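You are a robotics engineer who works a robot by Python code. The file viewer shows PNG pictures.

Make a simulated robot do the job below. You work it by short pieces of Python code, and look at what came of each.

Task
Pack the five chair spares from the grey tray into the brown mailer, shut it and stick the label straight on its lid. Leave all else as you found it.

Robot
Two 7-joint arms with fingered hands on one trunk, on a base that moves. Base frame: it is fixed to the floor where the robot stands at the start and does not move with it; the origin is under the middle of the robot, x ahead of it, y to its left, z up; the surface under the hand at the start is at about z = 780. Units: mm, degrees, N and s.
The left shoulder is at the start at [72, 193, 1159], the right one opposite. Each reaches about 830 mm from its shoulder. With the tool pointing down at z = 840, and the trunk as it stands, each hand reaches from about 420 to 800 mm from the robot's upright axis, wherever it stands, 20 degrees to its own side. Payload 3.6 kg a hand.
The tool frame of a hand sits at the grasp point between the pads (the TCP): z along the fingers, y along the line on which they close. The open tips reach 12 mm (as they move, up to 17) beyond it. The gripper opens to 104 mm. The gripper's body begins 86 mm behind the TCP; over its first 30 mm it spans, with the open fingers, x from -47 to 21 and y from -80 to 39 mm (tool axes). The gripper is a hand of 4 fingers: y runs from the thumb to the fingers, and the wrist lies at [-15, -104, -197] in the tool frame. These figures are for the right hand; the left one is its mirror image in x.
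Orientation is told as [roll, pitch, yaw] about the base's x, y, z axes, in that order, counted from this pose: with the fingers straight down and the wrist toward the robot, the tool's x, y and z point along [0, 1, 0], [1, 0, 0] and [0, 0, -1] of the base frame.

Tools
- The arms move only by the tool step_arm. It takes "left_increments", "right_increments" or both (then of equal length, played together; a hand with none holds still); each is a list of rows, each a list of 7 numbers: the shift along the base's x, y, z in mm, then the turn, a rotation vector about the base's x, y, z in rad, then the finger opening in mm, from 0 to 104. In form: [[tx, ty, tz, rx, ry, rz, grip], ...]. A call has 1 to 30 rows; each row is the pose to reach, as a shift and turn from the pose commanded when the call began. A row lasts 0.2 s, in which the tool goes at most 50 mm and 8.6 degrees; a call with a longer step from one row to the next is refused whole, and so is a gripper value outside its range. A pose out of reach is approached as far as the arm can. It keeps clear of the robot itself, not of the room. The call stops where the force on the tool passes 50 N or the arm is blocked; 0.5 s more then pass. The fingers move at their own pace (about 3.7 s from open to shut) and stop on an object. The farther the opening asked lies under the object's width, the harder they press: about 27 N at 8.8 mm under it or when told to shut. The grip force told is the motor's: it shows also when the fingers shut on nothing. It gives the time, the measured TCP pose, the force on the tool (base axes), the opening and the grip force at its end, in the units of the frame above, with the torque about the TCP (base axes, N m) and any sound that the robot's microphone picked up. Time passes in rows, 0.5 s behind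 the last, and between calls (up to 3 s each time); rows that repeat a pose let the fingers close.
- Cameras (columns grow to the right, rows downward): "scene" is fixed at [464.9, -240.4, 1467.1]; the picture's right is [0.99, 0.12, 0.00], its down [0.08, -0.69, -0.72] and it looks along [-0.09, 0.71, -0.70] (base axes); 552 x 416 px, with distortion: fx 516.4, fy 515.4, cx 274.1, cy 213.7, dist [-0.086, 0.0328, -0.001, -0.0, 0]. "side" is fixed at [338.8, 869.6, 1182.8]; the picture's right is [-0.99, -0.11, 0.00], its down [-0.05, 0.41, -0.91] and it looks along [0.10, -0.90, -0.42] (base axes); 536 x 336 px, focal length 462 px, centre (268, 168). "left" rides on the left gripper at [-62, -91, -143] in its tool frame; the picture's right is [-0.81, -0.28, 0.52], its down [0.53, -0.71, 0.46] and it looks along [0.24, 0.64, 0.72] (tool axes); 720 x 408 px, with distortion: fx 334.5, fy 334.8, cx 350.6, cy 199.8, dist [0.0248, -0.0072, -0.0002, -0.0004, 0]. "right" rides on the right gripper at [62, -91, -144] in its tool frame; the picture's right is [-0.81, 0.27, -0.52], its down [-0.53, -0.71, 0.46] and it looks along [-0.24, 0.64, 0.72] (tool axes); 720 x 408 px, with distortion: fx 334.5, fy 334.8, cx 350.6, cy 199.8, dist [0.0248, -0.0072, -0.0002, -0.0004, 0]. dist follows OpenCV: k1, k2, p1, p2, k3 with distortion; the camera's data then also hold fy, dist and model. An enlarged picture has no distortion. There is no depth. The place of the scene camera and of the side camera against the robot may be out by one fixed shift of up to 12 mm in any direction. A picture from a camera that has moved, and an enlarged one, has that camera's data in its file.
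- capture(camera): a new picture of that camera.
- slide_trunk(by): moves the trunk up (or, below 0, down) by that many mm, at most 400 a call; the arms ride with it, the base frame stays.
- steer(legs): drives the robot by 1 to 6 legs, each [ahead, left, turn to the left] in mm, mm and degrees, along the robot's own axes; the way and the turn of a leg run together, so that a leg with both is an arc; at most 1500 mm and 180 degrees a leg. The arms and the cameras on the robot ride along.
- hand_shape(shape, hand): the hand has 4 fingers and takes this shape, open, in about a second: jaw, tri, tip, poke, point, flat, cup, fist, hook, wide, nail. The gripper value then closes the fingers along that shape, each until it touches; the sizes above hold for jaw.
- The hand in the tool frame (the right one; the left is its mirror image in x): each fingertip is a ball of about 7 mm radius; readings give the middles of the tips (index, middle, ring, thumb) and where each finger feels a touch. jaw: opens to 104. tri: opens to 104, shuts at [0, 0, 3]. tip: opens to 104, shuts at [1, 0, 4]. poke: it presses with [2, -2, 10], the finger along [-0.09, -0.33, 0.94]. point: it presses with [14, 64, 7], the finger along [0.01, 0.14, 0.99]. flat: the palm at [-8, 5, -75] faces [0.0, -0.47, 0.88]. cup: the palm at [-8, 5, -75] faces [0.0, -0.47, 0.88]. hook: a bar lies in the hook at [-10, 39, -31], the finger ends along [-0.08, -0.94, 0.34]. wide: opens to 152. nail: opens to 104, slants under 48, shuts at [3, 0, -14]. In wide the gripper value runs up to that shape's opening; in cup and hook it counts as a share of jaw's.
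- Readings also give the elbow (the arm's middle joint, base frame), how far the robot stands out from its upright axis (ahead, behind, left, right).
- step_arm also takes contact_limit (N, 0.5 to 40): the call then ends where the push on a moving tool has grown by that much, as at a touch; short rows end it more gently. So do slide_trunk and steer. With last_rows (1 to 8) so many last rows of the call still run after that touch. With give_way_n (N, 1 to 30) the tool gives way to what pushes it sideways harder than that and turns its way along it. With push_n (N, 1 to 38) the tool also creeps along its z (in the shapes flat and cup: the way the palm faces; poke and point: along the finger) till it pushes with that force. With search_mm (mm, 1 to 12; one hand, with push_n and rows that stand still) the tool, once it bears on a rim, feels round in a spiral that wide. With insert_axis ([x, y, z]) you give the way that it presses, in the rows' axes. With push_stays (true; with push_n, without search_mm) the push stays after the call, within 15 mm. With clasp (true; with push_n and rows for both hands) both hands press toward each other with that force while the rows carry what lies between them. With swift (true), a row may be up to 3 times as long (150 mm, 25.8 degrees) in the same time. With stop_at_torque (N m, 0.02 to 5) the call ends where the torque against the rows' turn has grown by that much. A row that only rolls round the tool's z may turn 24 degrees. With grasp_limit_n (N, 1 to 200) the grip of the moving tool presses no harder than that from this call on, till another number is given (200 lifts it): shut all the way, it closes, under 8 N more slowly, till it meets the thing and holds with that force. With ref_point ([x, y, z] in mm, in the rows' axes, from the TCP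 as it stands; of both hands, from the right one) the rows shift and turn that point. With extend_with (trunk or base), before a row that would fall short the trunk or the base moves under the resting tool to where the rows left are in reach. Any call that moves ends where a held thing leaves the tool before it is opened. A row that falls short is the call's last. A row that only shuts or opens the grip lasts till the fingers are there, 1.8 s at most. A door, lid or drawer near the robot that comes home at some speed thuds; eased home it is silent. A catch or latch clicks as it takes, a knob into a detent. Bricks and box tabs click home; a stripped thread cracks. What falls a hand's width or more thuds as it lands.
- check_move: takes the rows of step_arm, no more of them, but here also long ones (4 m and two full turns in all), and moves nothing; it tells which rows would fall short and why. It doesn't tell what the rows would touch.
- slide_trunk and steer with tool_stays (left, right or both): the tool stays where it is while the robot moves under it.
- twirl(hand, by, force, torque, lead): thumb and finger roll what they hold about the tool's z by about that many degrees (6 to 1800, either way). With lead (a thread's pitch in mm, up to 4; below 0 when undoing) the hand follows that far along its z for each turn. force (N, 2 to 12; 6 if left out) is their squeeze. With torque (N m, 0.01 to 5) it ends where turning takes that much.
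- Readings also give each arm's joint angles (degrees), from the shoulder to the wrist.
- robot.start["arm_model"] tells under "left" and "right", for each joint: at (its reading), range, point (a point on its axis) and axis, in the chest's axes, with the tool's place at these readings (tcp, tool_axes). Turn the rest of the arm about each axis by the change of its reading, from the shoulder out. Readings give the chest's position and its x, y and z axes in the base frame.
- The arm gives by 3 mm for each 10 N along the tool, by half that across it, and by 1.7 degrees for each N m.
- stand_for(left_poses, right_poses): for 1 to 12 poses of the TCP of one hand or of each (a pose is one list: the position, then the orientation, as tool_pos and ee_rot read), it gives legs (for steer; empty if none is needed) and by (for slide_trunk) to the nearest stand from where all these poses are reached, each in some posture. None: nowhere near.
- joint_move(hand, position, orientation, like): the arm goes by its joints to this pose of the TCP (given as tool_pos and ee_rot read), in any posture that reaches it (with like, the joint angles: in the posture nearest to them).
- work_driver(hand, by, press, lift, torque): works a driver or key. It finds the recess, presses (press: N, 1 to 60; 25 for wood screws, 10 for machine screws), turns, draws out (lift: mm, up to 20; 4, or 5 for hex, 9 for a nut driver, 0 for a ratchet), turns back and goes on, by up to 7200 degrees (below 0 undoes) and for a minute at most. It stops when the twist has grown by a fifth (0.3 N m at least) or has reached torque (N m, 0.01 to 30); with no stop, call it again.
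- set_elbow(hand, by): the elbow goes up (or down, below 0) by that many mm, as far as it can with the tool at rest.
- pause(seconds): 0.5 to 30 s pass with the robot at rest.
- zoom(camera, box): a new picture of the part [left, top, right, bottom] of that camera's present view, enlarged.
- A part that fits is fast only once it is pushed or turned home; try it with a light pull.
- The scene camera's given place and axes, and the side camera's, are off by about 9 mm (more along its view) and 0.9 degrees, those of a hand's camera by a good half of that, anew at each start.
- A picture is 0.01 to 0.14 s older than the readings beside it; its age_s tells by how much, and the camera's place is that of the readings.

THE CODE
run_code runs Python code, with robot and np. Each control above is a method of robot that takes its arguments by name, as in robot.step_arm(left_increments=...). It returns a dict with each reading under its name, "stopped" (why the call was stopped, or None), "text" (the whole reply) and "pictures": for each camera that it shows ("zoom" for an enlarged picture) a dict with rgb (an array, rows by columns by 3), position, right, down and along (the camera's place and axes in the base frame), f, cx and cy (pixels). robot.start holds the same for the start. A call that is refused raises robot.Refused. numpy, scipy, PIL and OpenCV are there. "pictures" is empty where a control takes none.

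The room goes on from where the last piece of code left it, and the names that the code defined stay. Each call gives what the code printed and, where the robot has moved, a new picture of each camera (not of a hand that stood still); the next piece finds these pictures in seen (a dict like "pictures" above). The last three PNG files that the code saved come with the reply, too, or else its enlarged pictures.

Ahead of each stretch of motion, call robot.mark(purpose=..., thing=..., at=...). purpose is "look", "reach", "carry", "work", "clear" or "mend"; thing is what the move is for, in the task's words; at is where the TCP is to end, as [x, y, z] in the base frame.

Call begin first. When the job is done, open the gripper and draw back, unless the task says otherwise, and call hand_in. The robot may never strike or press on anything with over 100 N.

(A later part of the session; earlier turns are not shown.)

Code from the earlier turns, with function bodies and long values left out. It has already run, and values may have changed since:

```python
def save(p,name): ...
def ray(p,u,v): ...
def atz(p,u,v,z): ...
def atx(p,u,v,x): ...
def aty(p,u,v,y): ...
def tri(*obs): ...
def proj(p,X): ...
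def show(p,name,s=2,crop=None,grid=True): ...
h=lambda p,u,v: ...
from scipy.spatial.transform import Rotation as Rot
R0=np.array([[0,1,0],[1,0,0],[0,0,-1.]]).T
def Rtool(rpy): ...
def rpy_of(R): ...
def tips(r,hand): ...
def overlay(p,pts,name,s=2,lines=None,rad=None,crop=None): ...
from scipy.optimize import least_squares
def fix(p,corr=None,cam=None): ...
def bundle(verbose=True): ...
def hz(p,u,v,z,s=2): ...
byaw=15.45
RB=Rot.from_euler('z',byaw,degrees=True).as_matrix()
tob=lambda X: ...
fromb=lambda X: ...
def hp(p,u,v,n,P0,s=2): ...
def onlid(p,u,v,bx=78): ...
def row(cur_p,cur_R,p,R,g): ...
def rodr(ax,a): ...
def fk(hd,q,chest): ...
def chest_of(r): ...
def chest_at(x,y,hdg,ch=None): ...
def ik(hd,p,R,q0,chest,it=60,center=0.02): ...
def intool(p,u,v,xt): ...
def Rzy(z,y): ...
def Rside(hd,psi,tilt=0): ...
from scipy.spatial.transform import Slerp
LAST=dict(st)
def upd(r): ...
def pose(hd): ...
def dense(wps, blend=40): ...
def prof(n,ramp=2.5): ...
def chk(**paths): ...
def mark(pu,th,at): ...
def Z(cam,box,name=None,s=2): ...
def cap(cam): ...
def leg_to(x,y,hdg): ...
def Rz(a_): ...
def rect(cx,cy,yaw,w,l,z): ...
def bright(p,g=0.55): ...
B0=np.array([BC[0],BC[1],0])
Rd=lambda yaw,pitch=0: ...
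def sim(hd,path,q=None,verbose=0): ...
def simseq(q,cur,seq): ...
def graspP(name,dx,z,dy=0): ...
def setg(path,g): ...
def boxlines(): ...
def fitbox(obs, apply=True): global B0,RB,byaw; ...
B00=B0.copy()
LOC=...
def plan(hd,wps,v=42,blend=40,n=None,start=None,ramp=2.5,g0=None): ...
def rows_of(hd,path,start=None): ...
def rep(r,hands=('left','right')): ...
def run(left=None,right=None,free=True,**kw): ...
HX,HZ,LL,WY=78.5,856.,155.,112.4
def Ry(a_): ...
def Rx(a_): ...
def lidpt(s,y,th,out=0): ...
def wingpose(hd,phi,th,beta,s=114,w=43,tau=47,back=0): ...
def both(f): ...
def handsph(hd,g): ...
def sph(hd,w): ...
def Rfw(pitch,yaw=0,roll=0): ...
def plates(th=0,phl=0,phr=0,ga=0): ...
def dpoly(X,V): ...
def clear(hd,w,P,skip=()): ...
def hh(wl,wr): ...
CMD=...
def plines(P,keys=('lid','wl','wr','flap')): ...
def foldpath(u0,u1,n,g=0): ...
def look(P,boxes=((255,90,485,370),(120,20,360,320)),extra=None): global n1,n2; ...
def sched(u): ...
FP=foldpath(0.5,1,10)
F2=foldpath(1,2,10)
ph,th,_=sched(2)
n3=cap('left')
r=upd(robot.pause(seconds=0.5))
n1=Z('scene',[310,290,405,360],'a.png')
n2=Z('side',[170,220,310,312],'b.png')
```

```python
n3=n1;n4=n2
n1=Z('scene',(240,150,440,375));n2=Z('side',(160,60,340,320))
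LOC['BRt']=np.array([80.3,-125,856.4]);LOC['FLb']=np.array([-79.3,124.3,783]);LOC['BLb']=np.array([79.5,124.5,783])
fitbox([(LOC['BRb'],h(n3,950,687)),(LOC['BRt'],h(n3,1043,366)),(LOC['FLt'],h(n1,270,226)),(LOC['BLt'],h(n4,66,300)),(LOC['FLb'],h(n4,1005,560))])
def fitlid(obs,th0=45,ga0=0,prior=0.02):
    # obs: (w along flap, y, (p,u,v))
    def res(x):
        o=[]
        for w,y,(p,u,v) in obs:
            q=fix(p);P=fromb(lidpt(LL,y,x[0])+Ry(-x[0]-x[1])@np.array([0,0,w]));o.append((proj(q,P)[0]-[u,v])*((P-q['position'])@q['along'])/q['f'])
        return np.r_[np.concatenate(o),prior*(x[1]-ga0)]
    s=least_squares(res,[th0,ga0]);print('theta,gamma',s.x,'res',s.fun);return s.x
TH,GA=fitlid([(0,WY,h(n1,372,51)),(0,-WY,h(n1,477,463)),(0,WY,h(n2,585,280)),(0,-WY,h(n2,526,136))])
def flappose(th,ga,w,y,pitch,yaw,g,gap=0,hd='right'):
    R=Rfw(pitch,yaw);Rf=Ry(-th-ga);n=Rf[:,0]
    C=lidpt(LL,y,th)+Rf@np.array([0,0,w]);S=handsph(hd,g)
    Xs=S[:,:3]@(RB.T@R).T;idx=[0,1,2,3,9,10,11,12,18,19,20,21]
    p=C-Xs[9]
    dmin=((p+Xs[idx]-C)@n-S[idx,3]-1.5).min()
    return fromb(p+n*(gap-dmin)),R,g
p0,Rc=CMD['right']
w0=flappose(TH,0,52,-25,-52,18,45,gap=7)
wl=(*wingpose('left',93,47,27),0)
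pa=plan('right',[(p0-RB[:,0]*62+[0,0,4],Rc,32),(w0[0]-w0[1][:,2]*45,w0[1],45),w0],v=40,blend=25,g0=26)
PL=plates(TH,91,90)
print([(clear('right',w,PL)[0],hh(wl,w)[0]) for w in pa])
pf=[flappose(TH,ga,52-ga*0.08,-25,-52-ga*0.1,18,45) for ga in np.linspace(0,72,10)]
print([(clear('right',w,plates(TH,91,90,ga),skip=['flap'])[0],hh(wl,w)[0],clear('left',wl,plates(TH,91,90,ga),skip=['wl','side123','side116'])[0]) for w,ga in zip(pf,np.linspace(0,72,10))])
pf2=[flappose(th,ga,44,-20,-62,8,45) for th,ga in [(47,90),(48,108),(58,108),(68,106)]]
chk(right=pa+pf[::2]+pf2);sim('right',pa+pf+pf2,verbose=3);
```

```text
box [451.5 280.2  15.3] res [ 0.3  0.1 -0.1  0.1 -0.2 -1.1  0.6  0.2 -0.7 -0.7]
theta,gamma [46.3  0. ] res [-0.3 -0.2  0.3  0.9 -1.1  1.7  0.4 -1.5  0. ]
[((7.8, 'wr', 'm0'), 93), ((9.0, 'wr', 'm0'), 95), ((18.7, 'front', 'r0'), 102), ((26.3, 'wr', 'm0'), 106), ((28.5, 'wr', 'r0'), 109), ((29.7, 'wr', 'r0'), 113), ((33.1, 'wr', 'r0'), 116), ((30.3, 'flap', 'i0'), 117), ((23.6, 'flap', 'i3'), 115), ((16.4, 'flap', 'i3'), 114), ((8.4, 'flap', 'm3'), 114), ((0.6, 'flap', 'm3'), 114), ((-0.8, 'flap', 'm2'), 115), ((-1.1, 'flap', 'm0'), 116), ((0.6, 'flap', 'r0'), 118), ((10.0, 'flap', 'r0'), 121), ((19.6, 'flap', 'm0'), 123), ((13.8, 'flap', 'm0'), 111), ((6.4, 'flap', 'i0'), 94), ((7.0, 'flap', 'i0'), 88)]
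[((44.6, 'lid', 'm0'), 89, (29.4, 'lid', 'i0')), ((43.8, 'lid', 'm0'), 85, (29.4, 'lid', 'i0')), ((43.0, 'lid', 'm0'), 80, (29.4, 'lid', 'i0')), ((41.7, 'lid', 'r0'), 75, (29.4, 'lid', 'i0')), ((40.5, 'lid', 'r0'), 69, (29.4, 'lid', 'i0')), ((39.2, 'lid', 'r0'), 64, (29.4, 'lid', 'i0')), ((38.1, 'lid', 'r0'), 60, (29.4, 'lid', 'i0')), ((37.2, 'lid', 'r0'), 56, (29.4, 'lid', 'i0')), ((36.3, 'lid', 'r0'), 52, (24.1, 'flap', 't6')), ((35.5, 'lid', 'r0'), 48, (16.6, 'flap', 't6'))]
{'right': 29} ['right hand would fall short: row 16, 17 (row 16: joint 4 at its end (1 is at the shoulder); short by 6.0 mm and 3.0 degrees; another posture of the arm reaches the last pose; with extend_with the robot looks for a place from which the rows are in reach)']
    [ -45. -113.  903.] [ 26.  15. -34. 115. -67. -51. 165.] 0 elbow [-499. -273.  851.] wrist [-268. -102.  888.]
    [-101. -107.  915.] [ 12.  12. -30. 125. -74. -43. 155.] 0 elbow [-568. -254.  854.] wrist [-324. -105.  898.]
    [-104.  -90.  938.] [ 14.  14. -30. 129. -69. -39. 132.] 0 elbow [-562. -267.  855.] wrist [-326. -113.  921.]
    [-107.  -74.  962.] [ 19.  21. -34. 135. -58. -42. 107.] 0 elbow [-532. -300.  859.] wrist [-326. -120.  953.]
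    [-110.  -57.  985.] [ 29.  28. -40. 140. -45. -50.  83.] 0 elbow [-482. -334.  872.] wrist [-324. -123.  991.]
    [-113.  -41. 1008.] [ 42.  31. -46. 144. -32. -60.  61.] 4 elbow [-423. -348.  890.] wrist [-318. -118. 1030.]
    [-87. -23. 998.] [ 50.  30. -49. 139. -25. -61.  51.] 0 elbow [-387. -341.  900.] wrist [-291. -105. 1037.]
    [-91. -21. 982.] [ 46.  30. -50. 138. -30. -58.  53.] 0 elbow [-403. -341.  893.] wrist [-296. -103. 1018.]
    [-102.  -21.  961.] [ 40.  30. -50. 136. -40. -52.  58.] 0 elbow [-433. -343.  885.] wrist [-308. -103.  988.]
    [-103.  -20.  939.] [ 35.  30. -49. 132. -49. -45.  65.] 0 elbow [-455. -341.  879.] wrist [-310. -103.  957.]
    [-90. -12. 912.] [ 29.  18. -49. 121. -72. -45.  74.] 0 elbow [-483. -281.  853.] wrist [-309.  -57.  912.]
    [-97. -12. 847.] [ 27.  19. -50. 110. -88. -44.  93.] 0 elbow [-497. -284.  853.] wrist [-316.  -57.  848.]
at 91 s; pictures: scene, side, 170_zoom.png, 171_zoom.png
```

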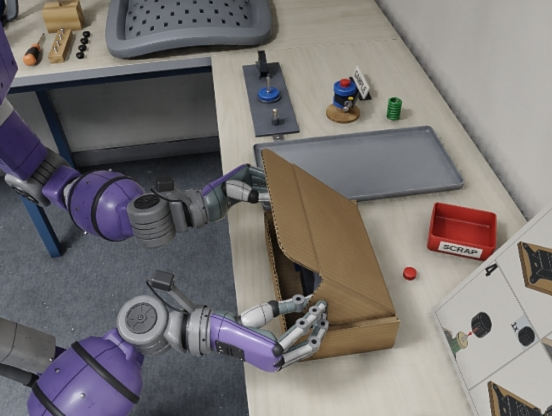

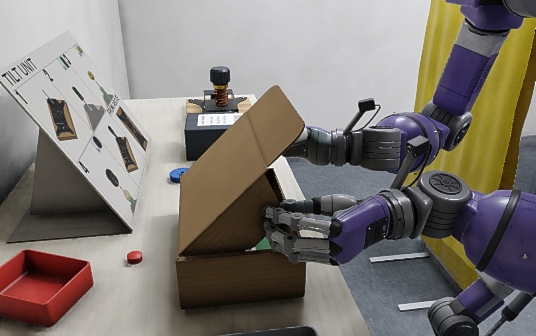

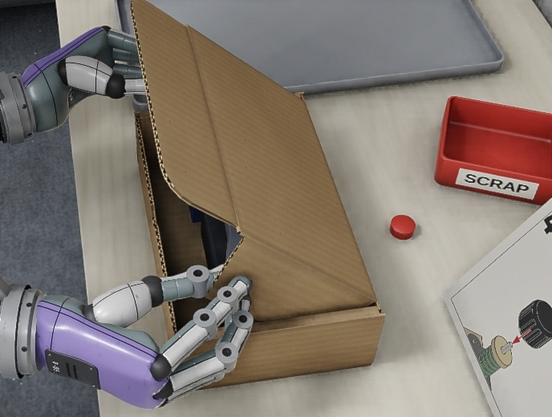

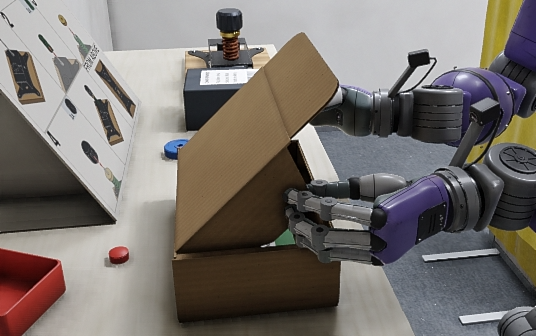

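```python
p0,Rc=CMD['right']
FY=-32
w0=flappose(TH,0,52,FY,-52,18,45,gap=7);w1=flappose(TH,0,54,-160,-52,18,45,gap=13)
wl=(*wingpose('left',93,47,21),0);wl=(CMD['left'][0]+(wl[0]-wingpose('left',93,47,27)[0]),CMD['left'][1]@Rx(-6),0)
pa=plan('right',[(p0-RB[:,0]*58-RB[:,1]*3+[0,0,4],Rc,34),w1,w0],v=44,blend=25,g0=28)
print([(clear('right',w,PL)[0],hh(wl,w)[0]) for w in pa])
gs=np.linspace(0,72,10)
pf=[flappose(TH,ga,52-ga*0.08,FY,-52-ga*0.1,18,45) for ga in gs]
print([hh(wl,w)[0] for w in pf])
ok=chk(right=pa+pf[::3],left=[wl]*(len(pa)+4)) and min(clear('right',w,PL)[0][0] for w in pa)>5
if ok:
    mark('clear','brown mailer: side flaps of the lid',p0-RB[:,0]*58)
    r=run(left=plan('left',[wl],n=4,ramp=1),right=[(p0,Rc,28)]*4,free=False)
    mark('reach','brown mailer: front flap of the lid',w0[0])
    r=run(right=pa);rep(r,['left'])
    look(plates(TH,91,90),boxes=((240,150,440,375),(160,60,340,320)))
```

```text
[((9.2, 'wr', 'm0'), 68), ((12.2, 'wr', 'm0'), 73), ((22.9, 'front', 'r0'), 85), ((29.8, 'wr', 'm0'), 96), ((33.8, 'wr', 'm0'), 108), ((37.6, 'wr', 'm0'), 120), ((40.5, 'wr', 'i0'), 128), ((37.1, 'flap', 'i0'), 133), ((33.7, 'flap', 'i0'), 137), ((31.2, 'flap', 'i0'), 143), ((29.7, 'flap', 'i0'), 149), ((29.3, 'flap', 'i0'), 155), ((29.9, 'flap', 'i0'), 163), ((31.2, 'flap', 'i0'), 170), ((33.1, 'flap', 'i0'), 178), ((24.6, 'flap', 'i0'), 173), ((10.6, 'flap', 'i0'), 139), ((8.6, 'flap', 'i0'), 105), ((7.4, 'flap', 'i0'), 85), ((7.0, 'flap', 'i0'), 79)]
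[78, 72, 67, 61, 55, 49, 44, 40, 35, 32]
{'right': 24, 'left': 24} ['every row is in reach']
t 93.2 stopped: None
left pos [384.0, 378.6, 904.7] box [-39.1 112.8 904.7] cmd [-38.6 110.9 902.3] rot [-90.9, 1.8, 86.6] F [-2.1, 1.4, 3.0] M [0.05, 0.0, 0.09] w 0.2 gf 8.9 
   q [26.6, 15.1, -33.0, 113.6, -69.1, -56.6, 165.9] elbow [-492.1  243.7  852.5] tips [[-6.5, 6.2, 4.1], [11.6, 7.5, 3.0], [26.8, 5.6, -1.2], [-1.2, -8.7, 3.2]]
right pos [445.8, 158.2, 902.3] box [ -37.8 -116.1  902.3] cmd [ -37.9 -113.3  902.3] rot [91.0, 1.8, -49.5] F [-0.1, -0.7, -0.1] M [0.04, -0.03, 0.0] w 29.9 gf 0.1 
   q [29.3, 19.0, -37.4, 113.5, -65.5, -54.6, 167.4] elbow [-481.3 -288.7  859.4] tips [[5.4, 20.4, 2.9], [-10.9, 20.9, 3.8], [-27.3, 20.6, 0.1], [0.3, -21.6, 3.2]]
  * left_touch : [[-5.0, 2.1, 5.9], [10.9, 2.1, 4.9], [25.7, 1.2, 2.5], [-1.3, -4.8, -3.8]]
t 97.6 stopped: None
right pos [382.4, 231.0, 993.6] box [-79.7 -29.2 993.6] cmd [-80.4 -28.4 993.2] rot [0.3, -52.1, 32.9] F [0.0, 0.9, 0.7] M [0.03, 0.01, 0.01] w 44.4 gf 0.1 
   q [60.0, 37.5, -59.7, 137.9, -27.6, -64.1, 64.9] elbow [-357.1 -372.4  938.7] tips [[6.1, 29.9, 4.2], [-11.4, 29.8, 3.8], [-28.3, 29.6, -0.1], [-0.8, -30.4, 3.6]]
  * left_touch : [[-5.8, 0.8, 5.2], [10.6, 2.3, 5.3], [26.5, 1.7, 2.5], [-0.7, -4.4, -1.0]]
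t 97.6 stopped: None
left pos [384.3, 378.1, 904.3] box [-39.  112.2 904.3] cmd [-38.6 110.9 902.3] rot [-90.7, 1.8, 86.4] F [0.0, 2.3, 2.2] M [0.08, -0.01, 0.12] w 0.2 gf 9.2 
   q [26.5, 15.1, -33.0, 113.6, -69.0, -56.6, 165.9] elbow [-492.1  243.7  852.5] tips [[-6.5, 6.2, 4.1], [11.2, 7.0, 2.7], [27.0, 6.0, -1.0], [0.5, -7.9, 3.6]]
  * left_touch : [[-5.8, 0.8, 5.2], [10.6, 2.3, 5.3], [26.5, 1.7, 2.5], [-0.7, -4.4, -1.0]]
at 98 s; pictures: scene, right, left, side, a.png, b.png
```

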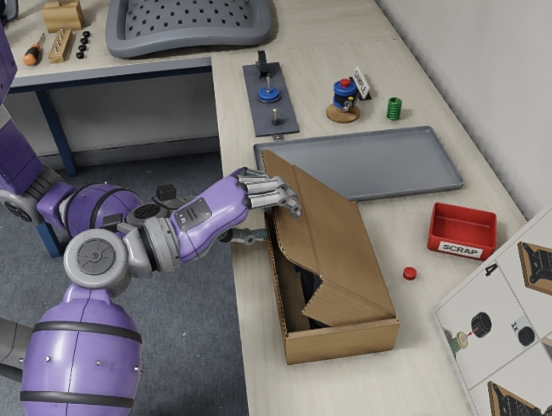

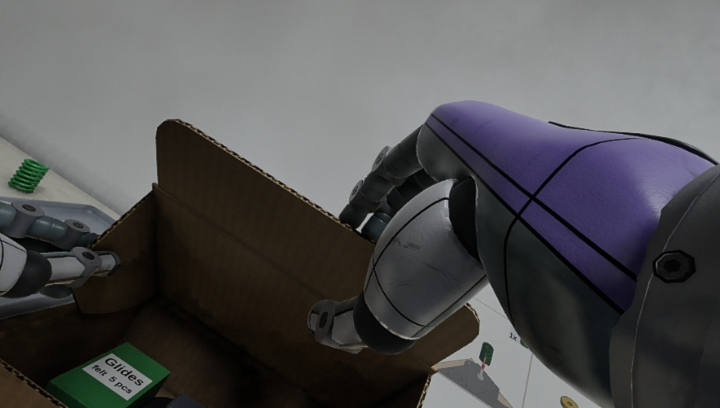

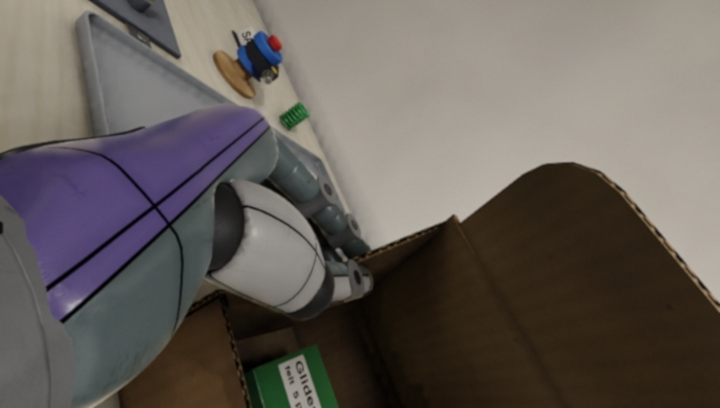

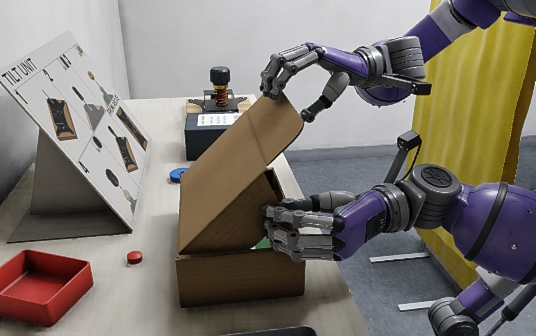

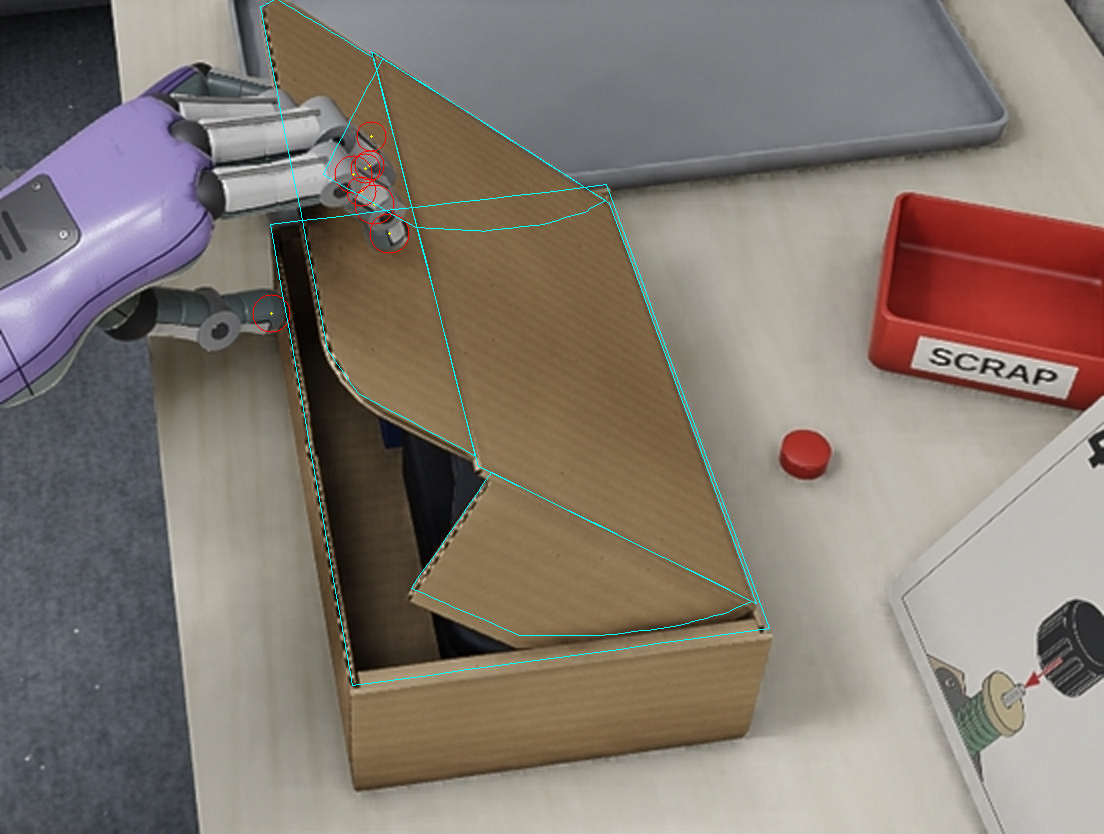

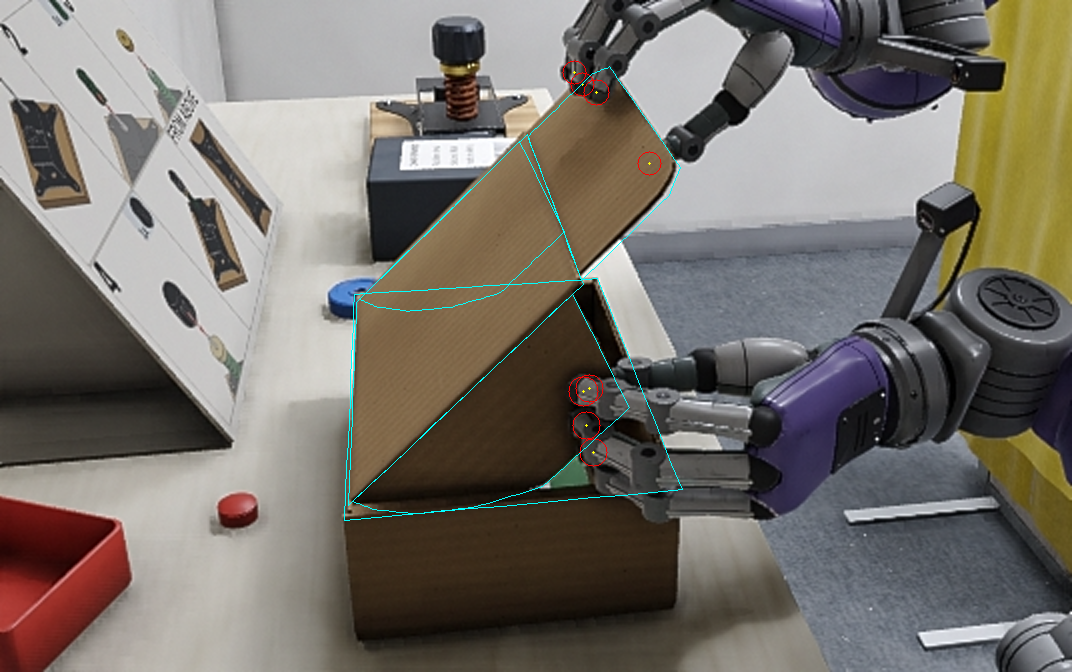

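```python
def fl(ga,th=None): return flappose(TH if th is None else th,ga,50-ga*0.07,FY,-52-ga*0.1,18,45)
mark('work','brown mailer: front flap of the lid',fl(70)[0])
pf=[flappose(TH,0,51,FY,-52,18,45,gap=3)]+[fl(ga) for ga in np.linspace(2,42,9)]
r=run(right=pf,contact_limit=5.5,free=False);rep(r,['left'])
look(plates(TH,91,90,42),boxes=((240,150,440,375),(160,60,340,320)))
```

```text
t 99.9 stopped: stopped in row 9 (right hand): the force on the tool changed by as much as was asked; the commanded pose now lies on the row's line, as far along as the tool got
right pos [362.2, 226.7, 968.3] box [-100.3  -28.   968.3] cmd [-100.3  -28.   968.3] rot [0.1, -55.4, 33.3] F [1.0, 0.8, 3.8] M [0.06, -0.04, -0.04] w 45.7 gf 0.0 
   q [53.0, 38.5, -62.4, 136.9, -41.0, -59.8, 70.6] elbow [-389.1 -383.1  927.6] tips [[6.0, 30.8, 3.4], [-10.9, 28.7, 3.7], [-28.3, 29.6, -0.1], [-0.8, -30.4, 3.6]]
  * left_touch : [[-6.7, 1.0, 5.1], [10.4, 1.4, 5.4], [25.9, 1.6, 2.2], [0.1, -3.0, 2.1]]
  * right_touch : [[7.0, 24.8, 4.0], None, None, None]
t 99.9 stopped: stopped in row 9 (right hand): the force on the tool changed by as much as was asked; the commanded pose now lies on the row's line, as far along as the tool got
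left pos [384.1, 376.7, 902.4] box [-39.5 110.9 902.4] cmd [-38.6 110.9 902.3] rot [-90.8, 1.8, 86.3] F [-0.3, -0.2, -0.3] M [0.0, 0.0, 0.04] w 0.2 gf 8.7 
   q [26.4, 15.1, -33.1, 113.2, -69.4, -56.3, 166.5] elbow [-491.1  246.   853.2] tips [[-5.2, 5.3, 3.7], [11.2, 7.0, 2.7], [27.8, 5.9, 0.1], [1.1, -9.2, 2.8]]
  * left_touch : [[-6.7, 1.0, 5.1], [10.4, 1.4, 5.4], [25.9, 1.6, 2.2], [0.1, -3.0, 2.1]]
  * right_touch : [[7.0, 24.8, 4.0], None, None, None]
at 100 s; pictures: scene, right, side, a.png, b.png
```

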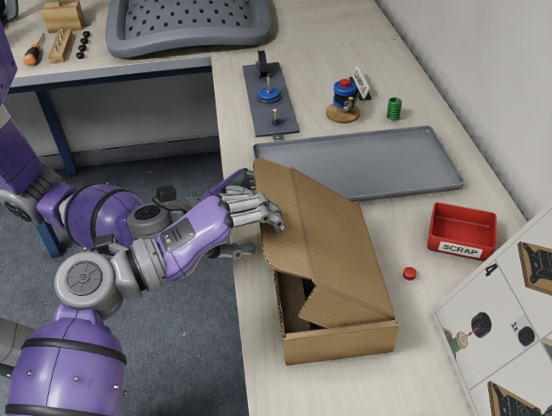

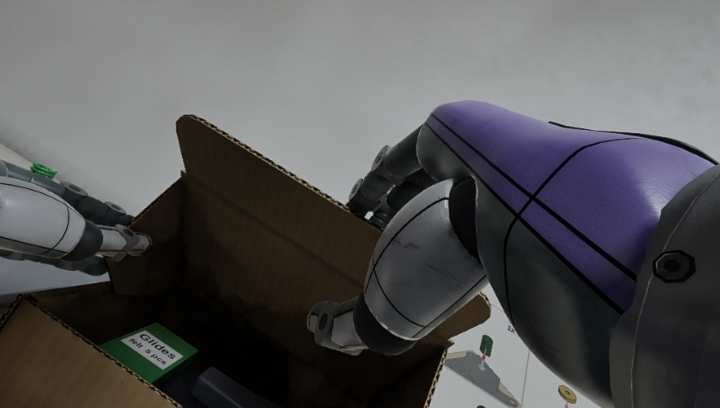

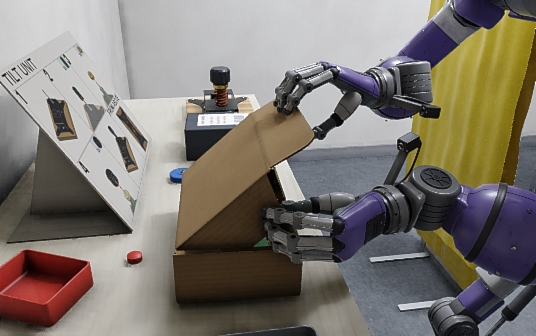

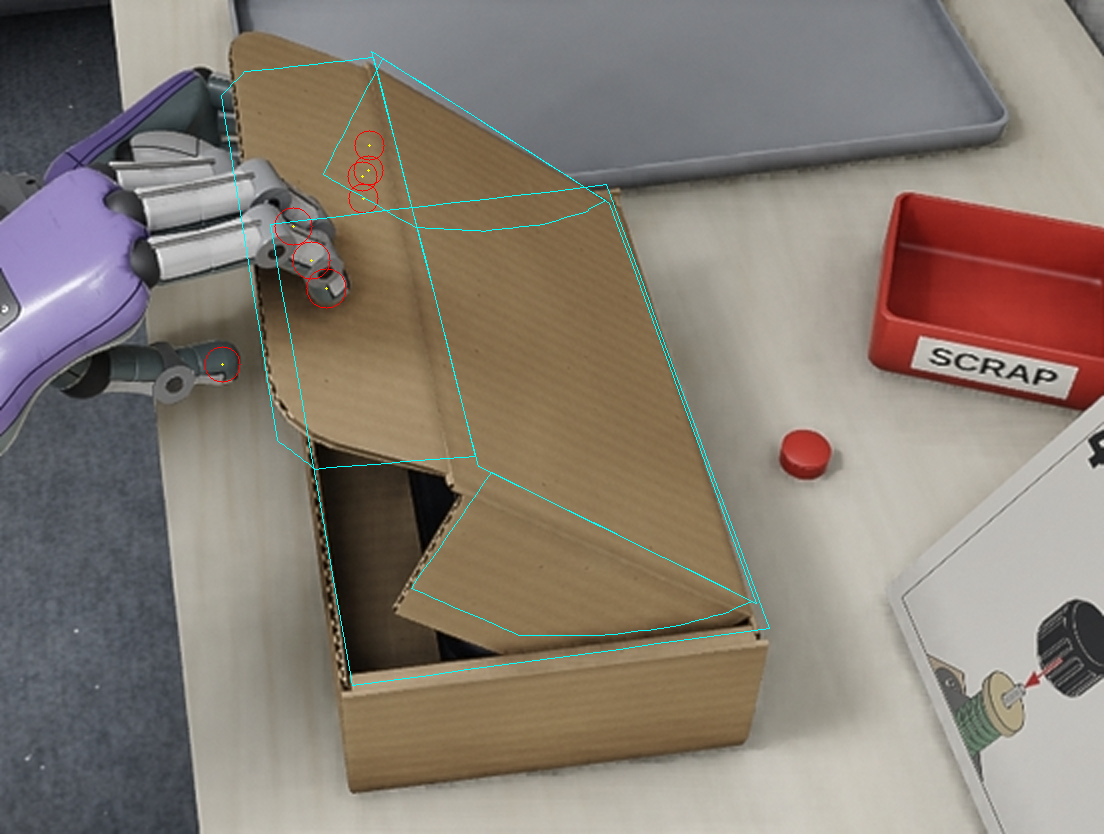

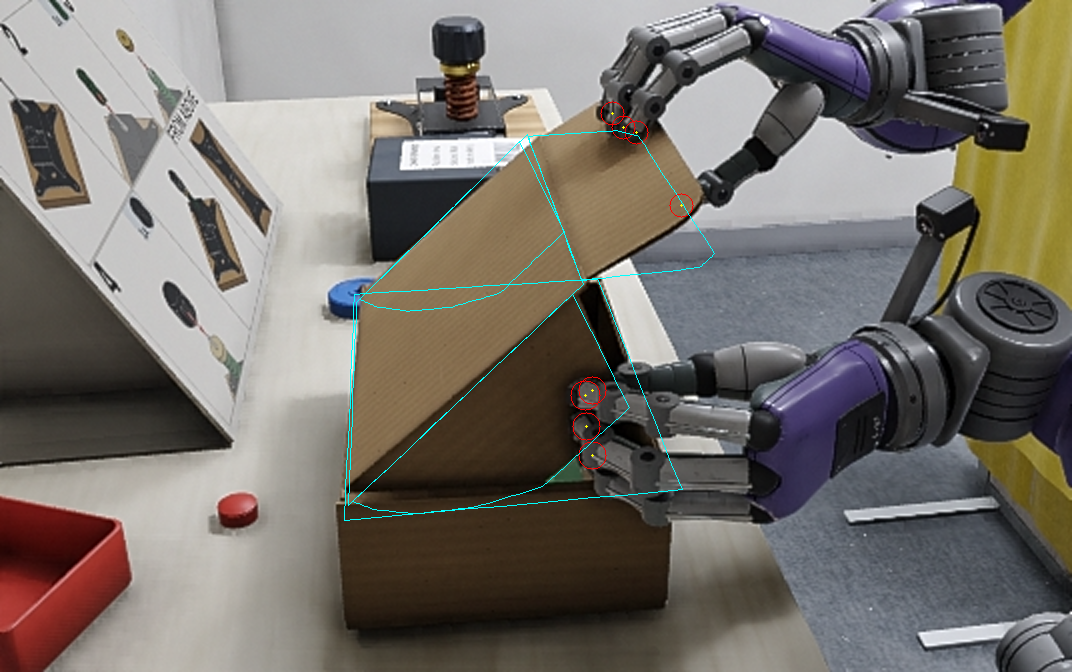

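```python
obs=[(LOC['FRt'],h(n1,342,692)),(LOC['FRb'],h(n1,350,793)),(LOC['BRb'],h(n1,742,743)),(LOC['BRt'],h(n1,767,640)),(LOC['BLt'],h(n1,617,188)),(LOC['BLt'],h(n2,336,504)),(LOC['FLb'],h(n2,667,605))]
lob=[(0,WY,h(n1,368,62)),(0,-WY,h(n1,449,482)),(0,WY,h(n2,583,281)),(55,-106,h(n1,292,428)),(55,106,h(n2,692,226)),(55,106,h(n1,262,33))]
def res(x):
    R=Rz(x[2])@Rx(x[3]);o=[]
    W=lambda X:R@(np.array(X,float)-[0,-124.5,783])+Rz(x[2])@[0,-124.5,783]+[x[0],x[1],0]
    for X,(p,u,v) in obs+[(lidpt(LL,y,x[4])+Ry(-x[4]-x[5])@np.array([0,0,w]),o_) for w,y,o_ in lob]:
        q=fix(p);P=W(X);o.append((proj(q,P)[0]-[u,v])*((P-q['position'])@q['along'])/q['f'])
    return np.concatenate(o)
s=least_squares(res,[B0[0],B0[1],byaw,0,47,20]);print(s.x,s.fun,B0,byaw)
```

```text
[452.4 277.5  13.4   0.7  49.   13.1] [-0.4 -1.9 -2.3 -2.4 -2.4  0.8 -0.7  1.9  0.1 -0.4 -0.1  1.9 -0.2  0.9
  0.9 -0.3  1.7  1.7  0.3  2.3  5.   3.7 -1.5 -1.2 -3.3  0.3] [451.5 280.2   0. ] 15.320767320058053
at 100 s; pictures: none, as the robot has not moved
```

```python
B0=np.array([452.4,277.0,0]);byaw=13.4;RB=Rz(byaw)
pm,Rm=pose('right');tc_=tob(pm+Rm@np.array(LAST['right_touch'][0]));cr=lidpt(LL,0,48.7)+[0,0,1];print(tc_,cr,np.degrees(np.arctan2(-(tc_-cr)[0],(tc_-cr)[2])),np.linalg.norm((tc_-cr)[[0,2]]))
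P_=plates(48.5,91,89,17)
look(P_,boxes=((240,150,440,375),(160,60,340,320)));n3=cap('right');overlay(bright(fix(n3),0.7),None,'c.png',lines=plines(P_)+boxlines()[1:2])
```

```text
[-85.5 -15.5 986.4] [-37.9   0.  959.3] 60.25583272195 54.721932502413914
at 100 s; pictures: a.png, b.png, c.png
```

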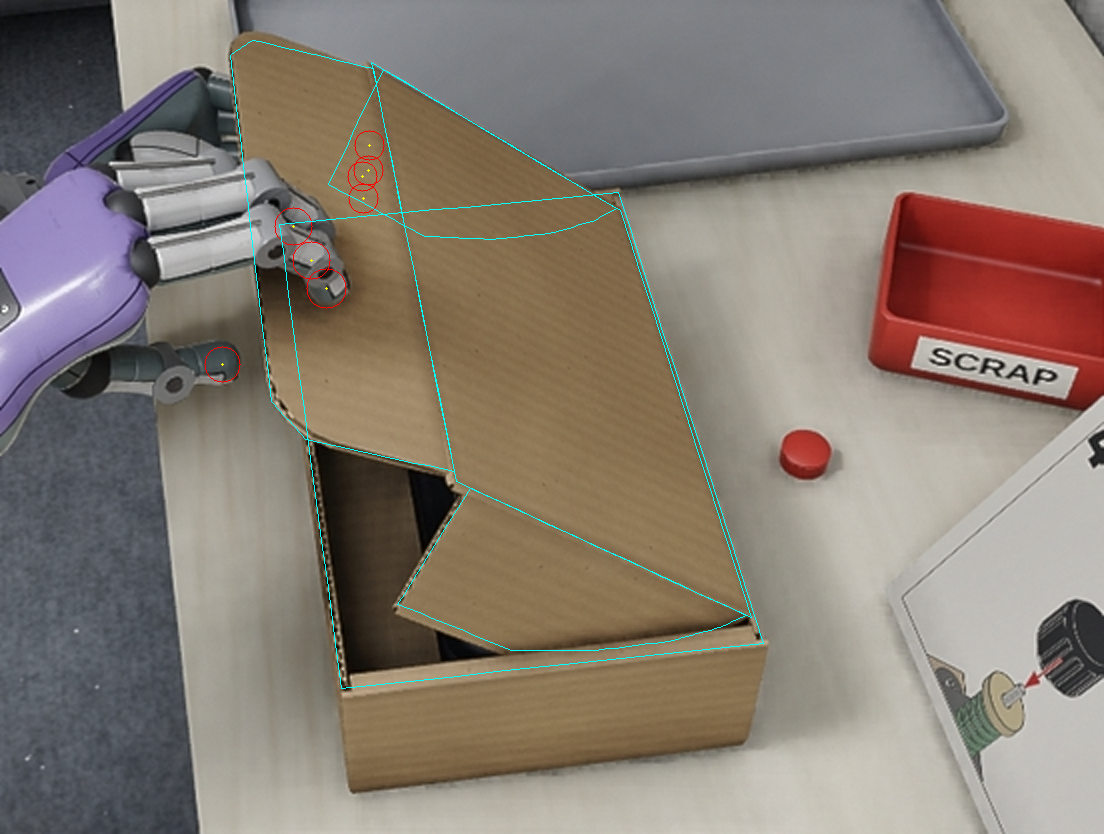

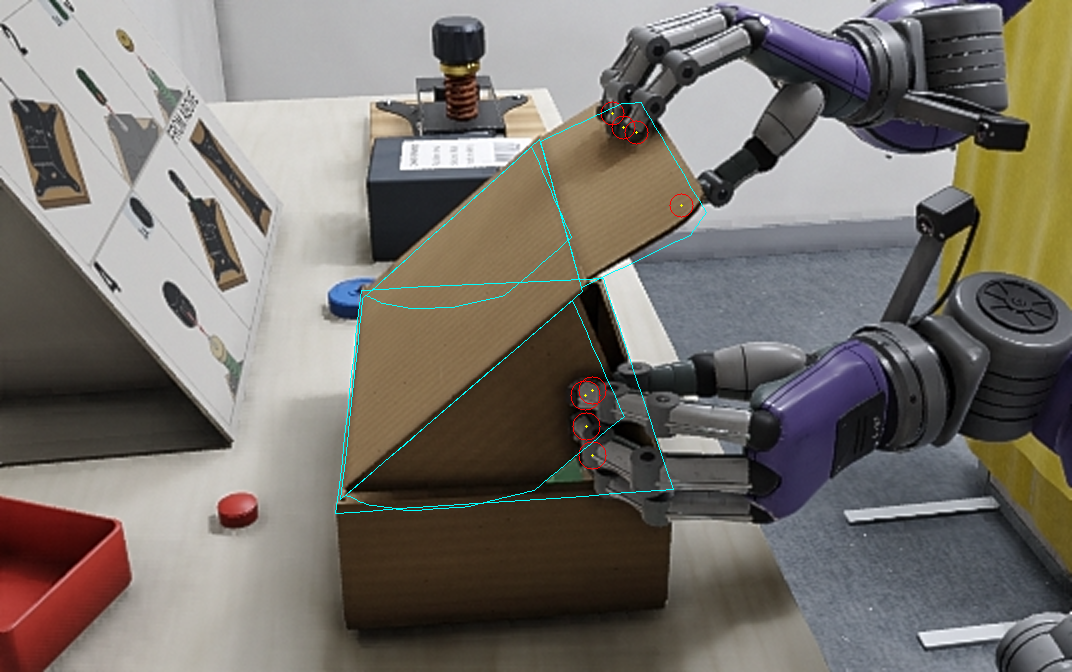

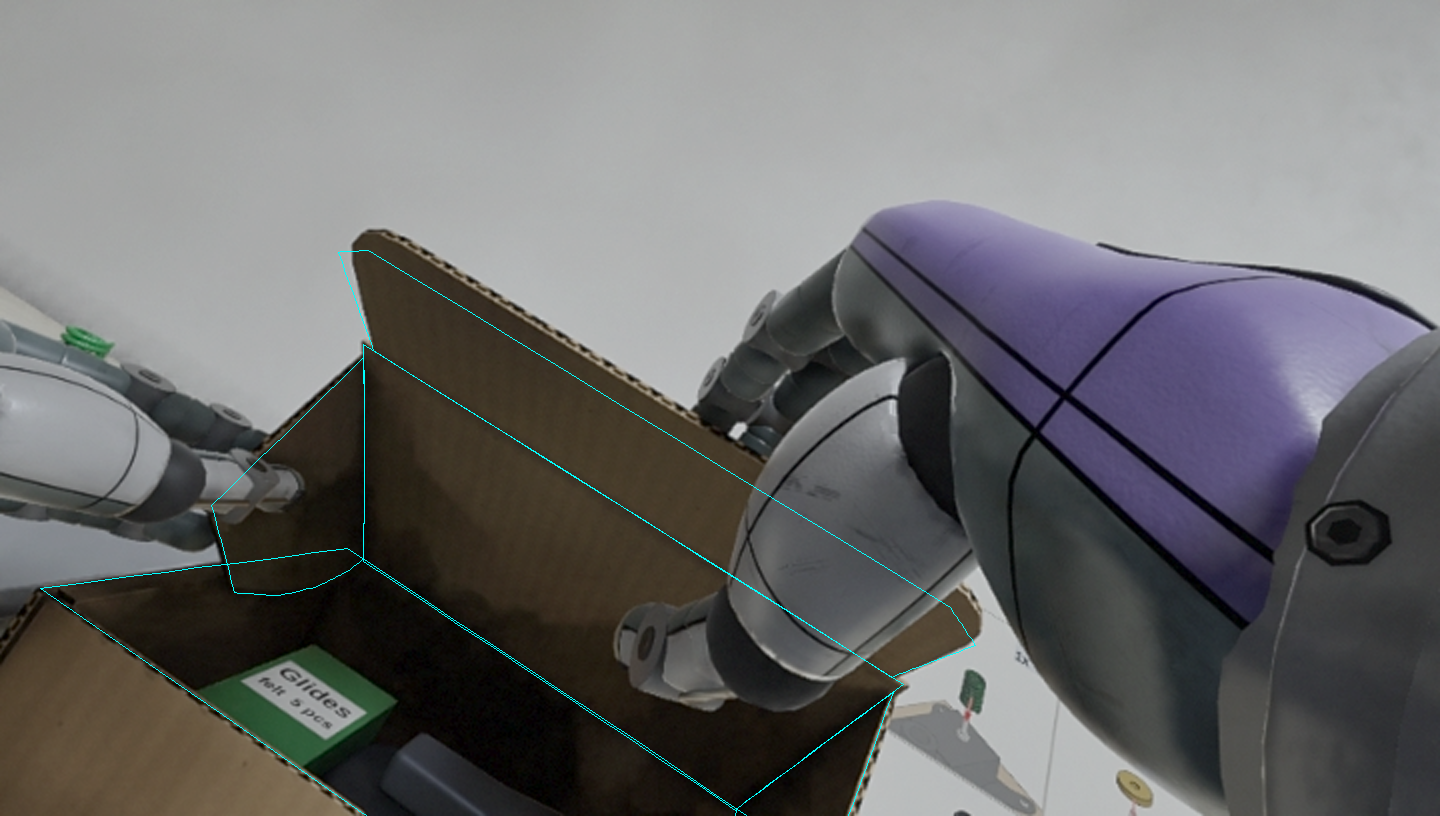

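```python
TH=48.3
def pinchpose(th,ga,ah,w=50,y=-20,yaw=10,g=0):
    Rf=Ry(-th-ga);C=lidpt(LL,y,th)+Rf@np.array([0,0,w])
    R=Ry(-th-ga)@R0@Ry(YS*yaw)@Rx(XS*(ah-th-ga))
    return fromb(C-R[:,2]*3.5+R[:,1]*0.7),RB@R,g
YS=1;XS=1
if (Ry(-90)@R0@Ry(10))[1,2]<0:YS=-1
if np.abs(Ry(-60)@R0@Rx(10)-Ry(-70)@R0).max()>1e-6:XS=-1
print(YS,XS)
wp=pinchpose(TH,12,66)
p0,Rc=CMD['right'];sl=Slerp([0,1],Rot.from_matrix([Rc,wp[1]]))
i0=p0+Rc@[6,29.8,4];i1=wp[0]+wp[1]@[6,7.8,4]
n=8;pa=[]
nrm=RB@Ry(-60.5)[:,0]
for k in range(1,n+1):
    t=k/n;g=45*(1-t);R=sl(min(1,t*1.3)).as_matrix();tip=i0+(i1-i0)*min(1,t*1.3)+nrm*3*np.sin(np.pi*t)
    pa.append((tip-R@[6,7.8+g*22/45,4],R,g))
wl=(*pose('left'),0)
print([(tob(w[0]),round(w[2]),hh(wl,w)[0]) for w in pa])
def fsched(t): return np.interp(t,[0,.25,.6,1],[12,16,35,64]),np.interp(t,[0,.25,.6,1],[66,86,103,104])
pf=[pinchpose(TH,*fsched(t)) for t in np.linspace(0.125,1,8)]
print([clear('right',w,plates(TH,90,90,fsched(t)[0]),skip=['flap'])[0] for w,t in zip(pf,np.linspace(0.125,1,8))])
pf2=[flappose(th,ga,40,-28,pi,4,45) for th,ga,pi in [(48,85,-85),(48,106,-66),(58,106,-62),(68,105,-62)]]
ok=chk(right=pa+pf+pf2);sim('right',pa+pf+pf2,verbose=3);
```

```text
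1 -1
[(array([-96.4, -26.3, 971.1]), 39, 52), (array([-93.6, -24.8, 973.9]), 34, 45), (array([-91. , -23.5, 976.6]), 28, 37), (array([-88.6, -22.4, 978.9]), 22, 30), (array([-86.6, -21.4, 981. ]), 17, 23), (array([-84.9, -20.6, 982.8]), 11, 17), (array([-84.1, -20.6, 984.4]), 6, 17), (array([-83.5, -20.6, 985.9]), 0, 18)]
[(38.9, 'lid', 't0'), (37.7, 'lid', 't0'), (37.8, 'lid', 't0'), (37.9, 'lid', 't0'), (38.2, 'lid', 't0'), (39.5, 'lid', 't0'), (39.2, 'lid', 'm0'), (38.1, 'lid', 'm0')]
{'right': 20} ['right hand would fall short: row 10, 11, 12, 13, 14, 15, 16, 17, 18, 19, 20 (row 10: the arm would meet the other arm; short by 1.0 mm and 3.0 degrees; another posture of the arm reaches the last pose; with extend_with the robot looks for a place from which the rows are in reach)']
    [-96. -26. 971.] [ 52.  36. -62. 136. -45. -61.  71.] 0 elbow [-376. -381.  918.] wrist [-303. -110.  990.]
    [-89. -22. 979.] [ 49.  30. -62. 132. -56. -63.  75.] 0 elbow [-384. -352.  898.] wrist [-303.  -85.  976.]
    [-84. -21. 984.] [ 47.  26. -62. 129. -64. -64.  78.] 0 elbow [-390. -332.  886.] wrist [-302.  -68.  967.]
    [-86. -21. 982.] [ 46.  26. -65. 114. -97. -65. 104.] 0 elbow [-396. -328.  882.] wrist [-285.  -61.  889.]
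    [-91. -21. 963.] [  51.   24.  -71.   95. -117.  -78.  122.] 0 elbow [-375. -316.  886.] wrist [-254.  -62.  816.]
    [-87. -21. 940.] [  53.   24.  -75.   90. -118.  -80.  122.] 0 elbow [-367. -317.  890.] wrist [-248.  -72.  793.]
    [-91. -18. 878.] [ 39.  23. -63. 114. -77. -63.  86.] 0 elbow [-429. -314.  867.] wrist [-312.  -49.  879.]
    [-97. -18. 852.] [ 38.  22. -64. 110. -81. -64.  91.] 0 elbow [-436. -313.  865.] wrist [-319.  -49.  852.]
at 100 s; pictures: scene, side
```

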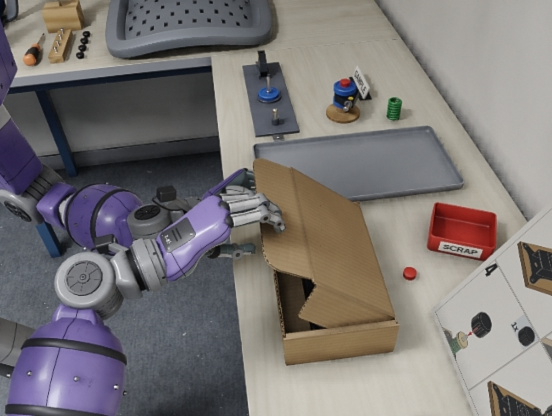

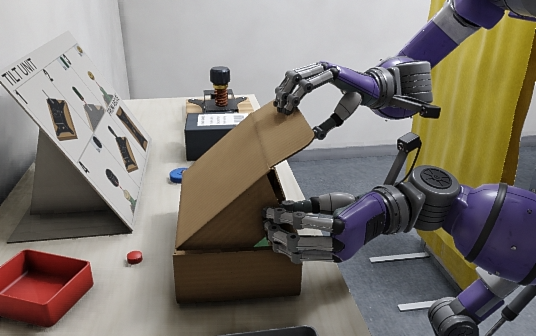

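```python
wp=pinchpose(TH,12,66,y=-23,yaw=16)
sl=Slerp([0,1],Rot.from_matrix([Rc,wp[1]]));i1=wp[0]+wp[1]@[6,7.8,4];pa=[]
for k in range(1,n+1):
    t=k/n;g=45*(1-t);R=sl(min(1,t*1.3)).as_matrix();tip=i0+(i1-i0)*min(1,t*1.3)+nrm*4*np.sin(np.pi*t)
    pa.append((tip-R@[6,7.8+g*22/45,4],R,g))
print([hh(wl,w) for w in pa])
mark('reach','brown mailer: front flap of the lid',wp[0])
if chk(right=pa):
    r=run(right=pa,grasp_limit_n=22,free=False);rep(r,['left'])
P_=plates(TH,91,89,12)
look(P_,boxes=((240,150,440,375),(160,60,340,320)));n3=cap('right');overlay(bright(fix(n3),0.7),None,'c.png',lines=plines(P_)+boxlines()[1:2])
```

```text
[(55, 'wrist', 'cam'), (50, 'wrist', 'cam'), (45, 'wrist', 'cam'), (40, 'wrist', 'cam'), (35, 'wrist', 'cam'), (31, 'wrist', 'cam'), (31, 'wrist', 'cam'), (31, 'wrist', 'cam')]
{'right': 8} ['every row is in reach']
t 102.0 stopped: None
right pos [378.5, 233.2, 985.5] box [-82.  -25.5 985.5] cmd [-83.5 -24.  985.9] rot [19.0, -65.5, 10.1] F [1.2, 1.0, 3.3] M [-0.01, 0.0, 0.01] w 22.0 gf 22.7 
   q [47.3, 31.0, -59.8, 129.7, -61.6, -58.4, 84.4] elbow [-391.9 -353.6  899.4] tips [[4.1, 13.5, 1.5], [-11.5, 14.0, 1.9], [-27.5, 18.3, 0.5], [1.9, 1.1, -3.5]]
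  * left_touch : [[-6.7, 0.1, 6.0], [10.8, 0.3, 5.3], [26.5, 1.4, 2.1], [-0.4, -3.8, 0.8]]
  * right_touch : [[5.4, 8.9, 1.1], [-10.8, 8.8, 0.2], None, [2.2, 7.3, -2.7]]
t 102.0 stopped: None
left pos [384.0, 376.8, 902.8] box [-43.4 112.9 902.8] cmd [-42.4 112.8 902.3] rot [-90.7, 1.9, 86.4] F [-0.7, 0.8, 0.4] M [0.03, 0.02, 0.04] w 0.2 gf 8.9 
   q [26.4, 15.1, -33.1, 113.3, -69.4, -56.4, 166.4] elbow [-499.2  232.7  853.2] tips [[-5.2, 5.3, 3.7], [11.1, 5.4, 3.4], [27.1, 5.8, -0.9], [0.3, -8.8, 2.8]]
  * left_touch : [[-6.7, 0.1, 6.0], [10.8, 0.3, 5.3], [26.5, 1.4, 2.1], [-0.4, -3.8, 0.8]]
  * right_touch : [[5.4, 8.9, 1.1], [-10.8, 8.8, 0.2], None, [2.2, 7.3, -2.7]]
at 102 s; pictures: scene, right, side, a.png, b.png, c.png
```

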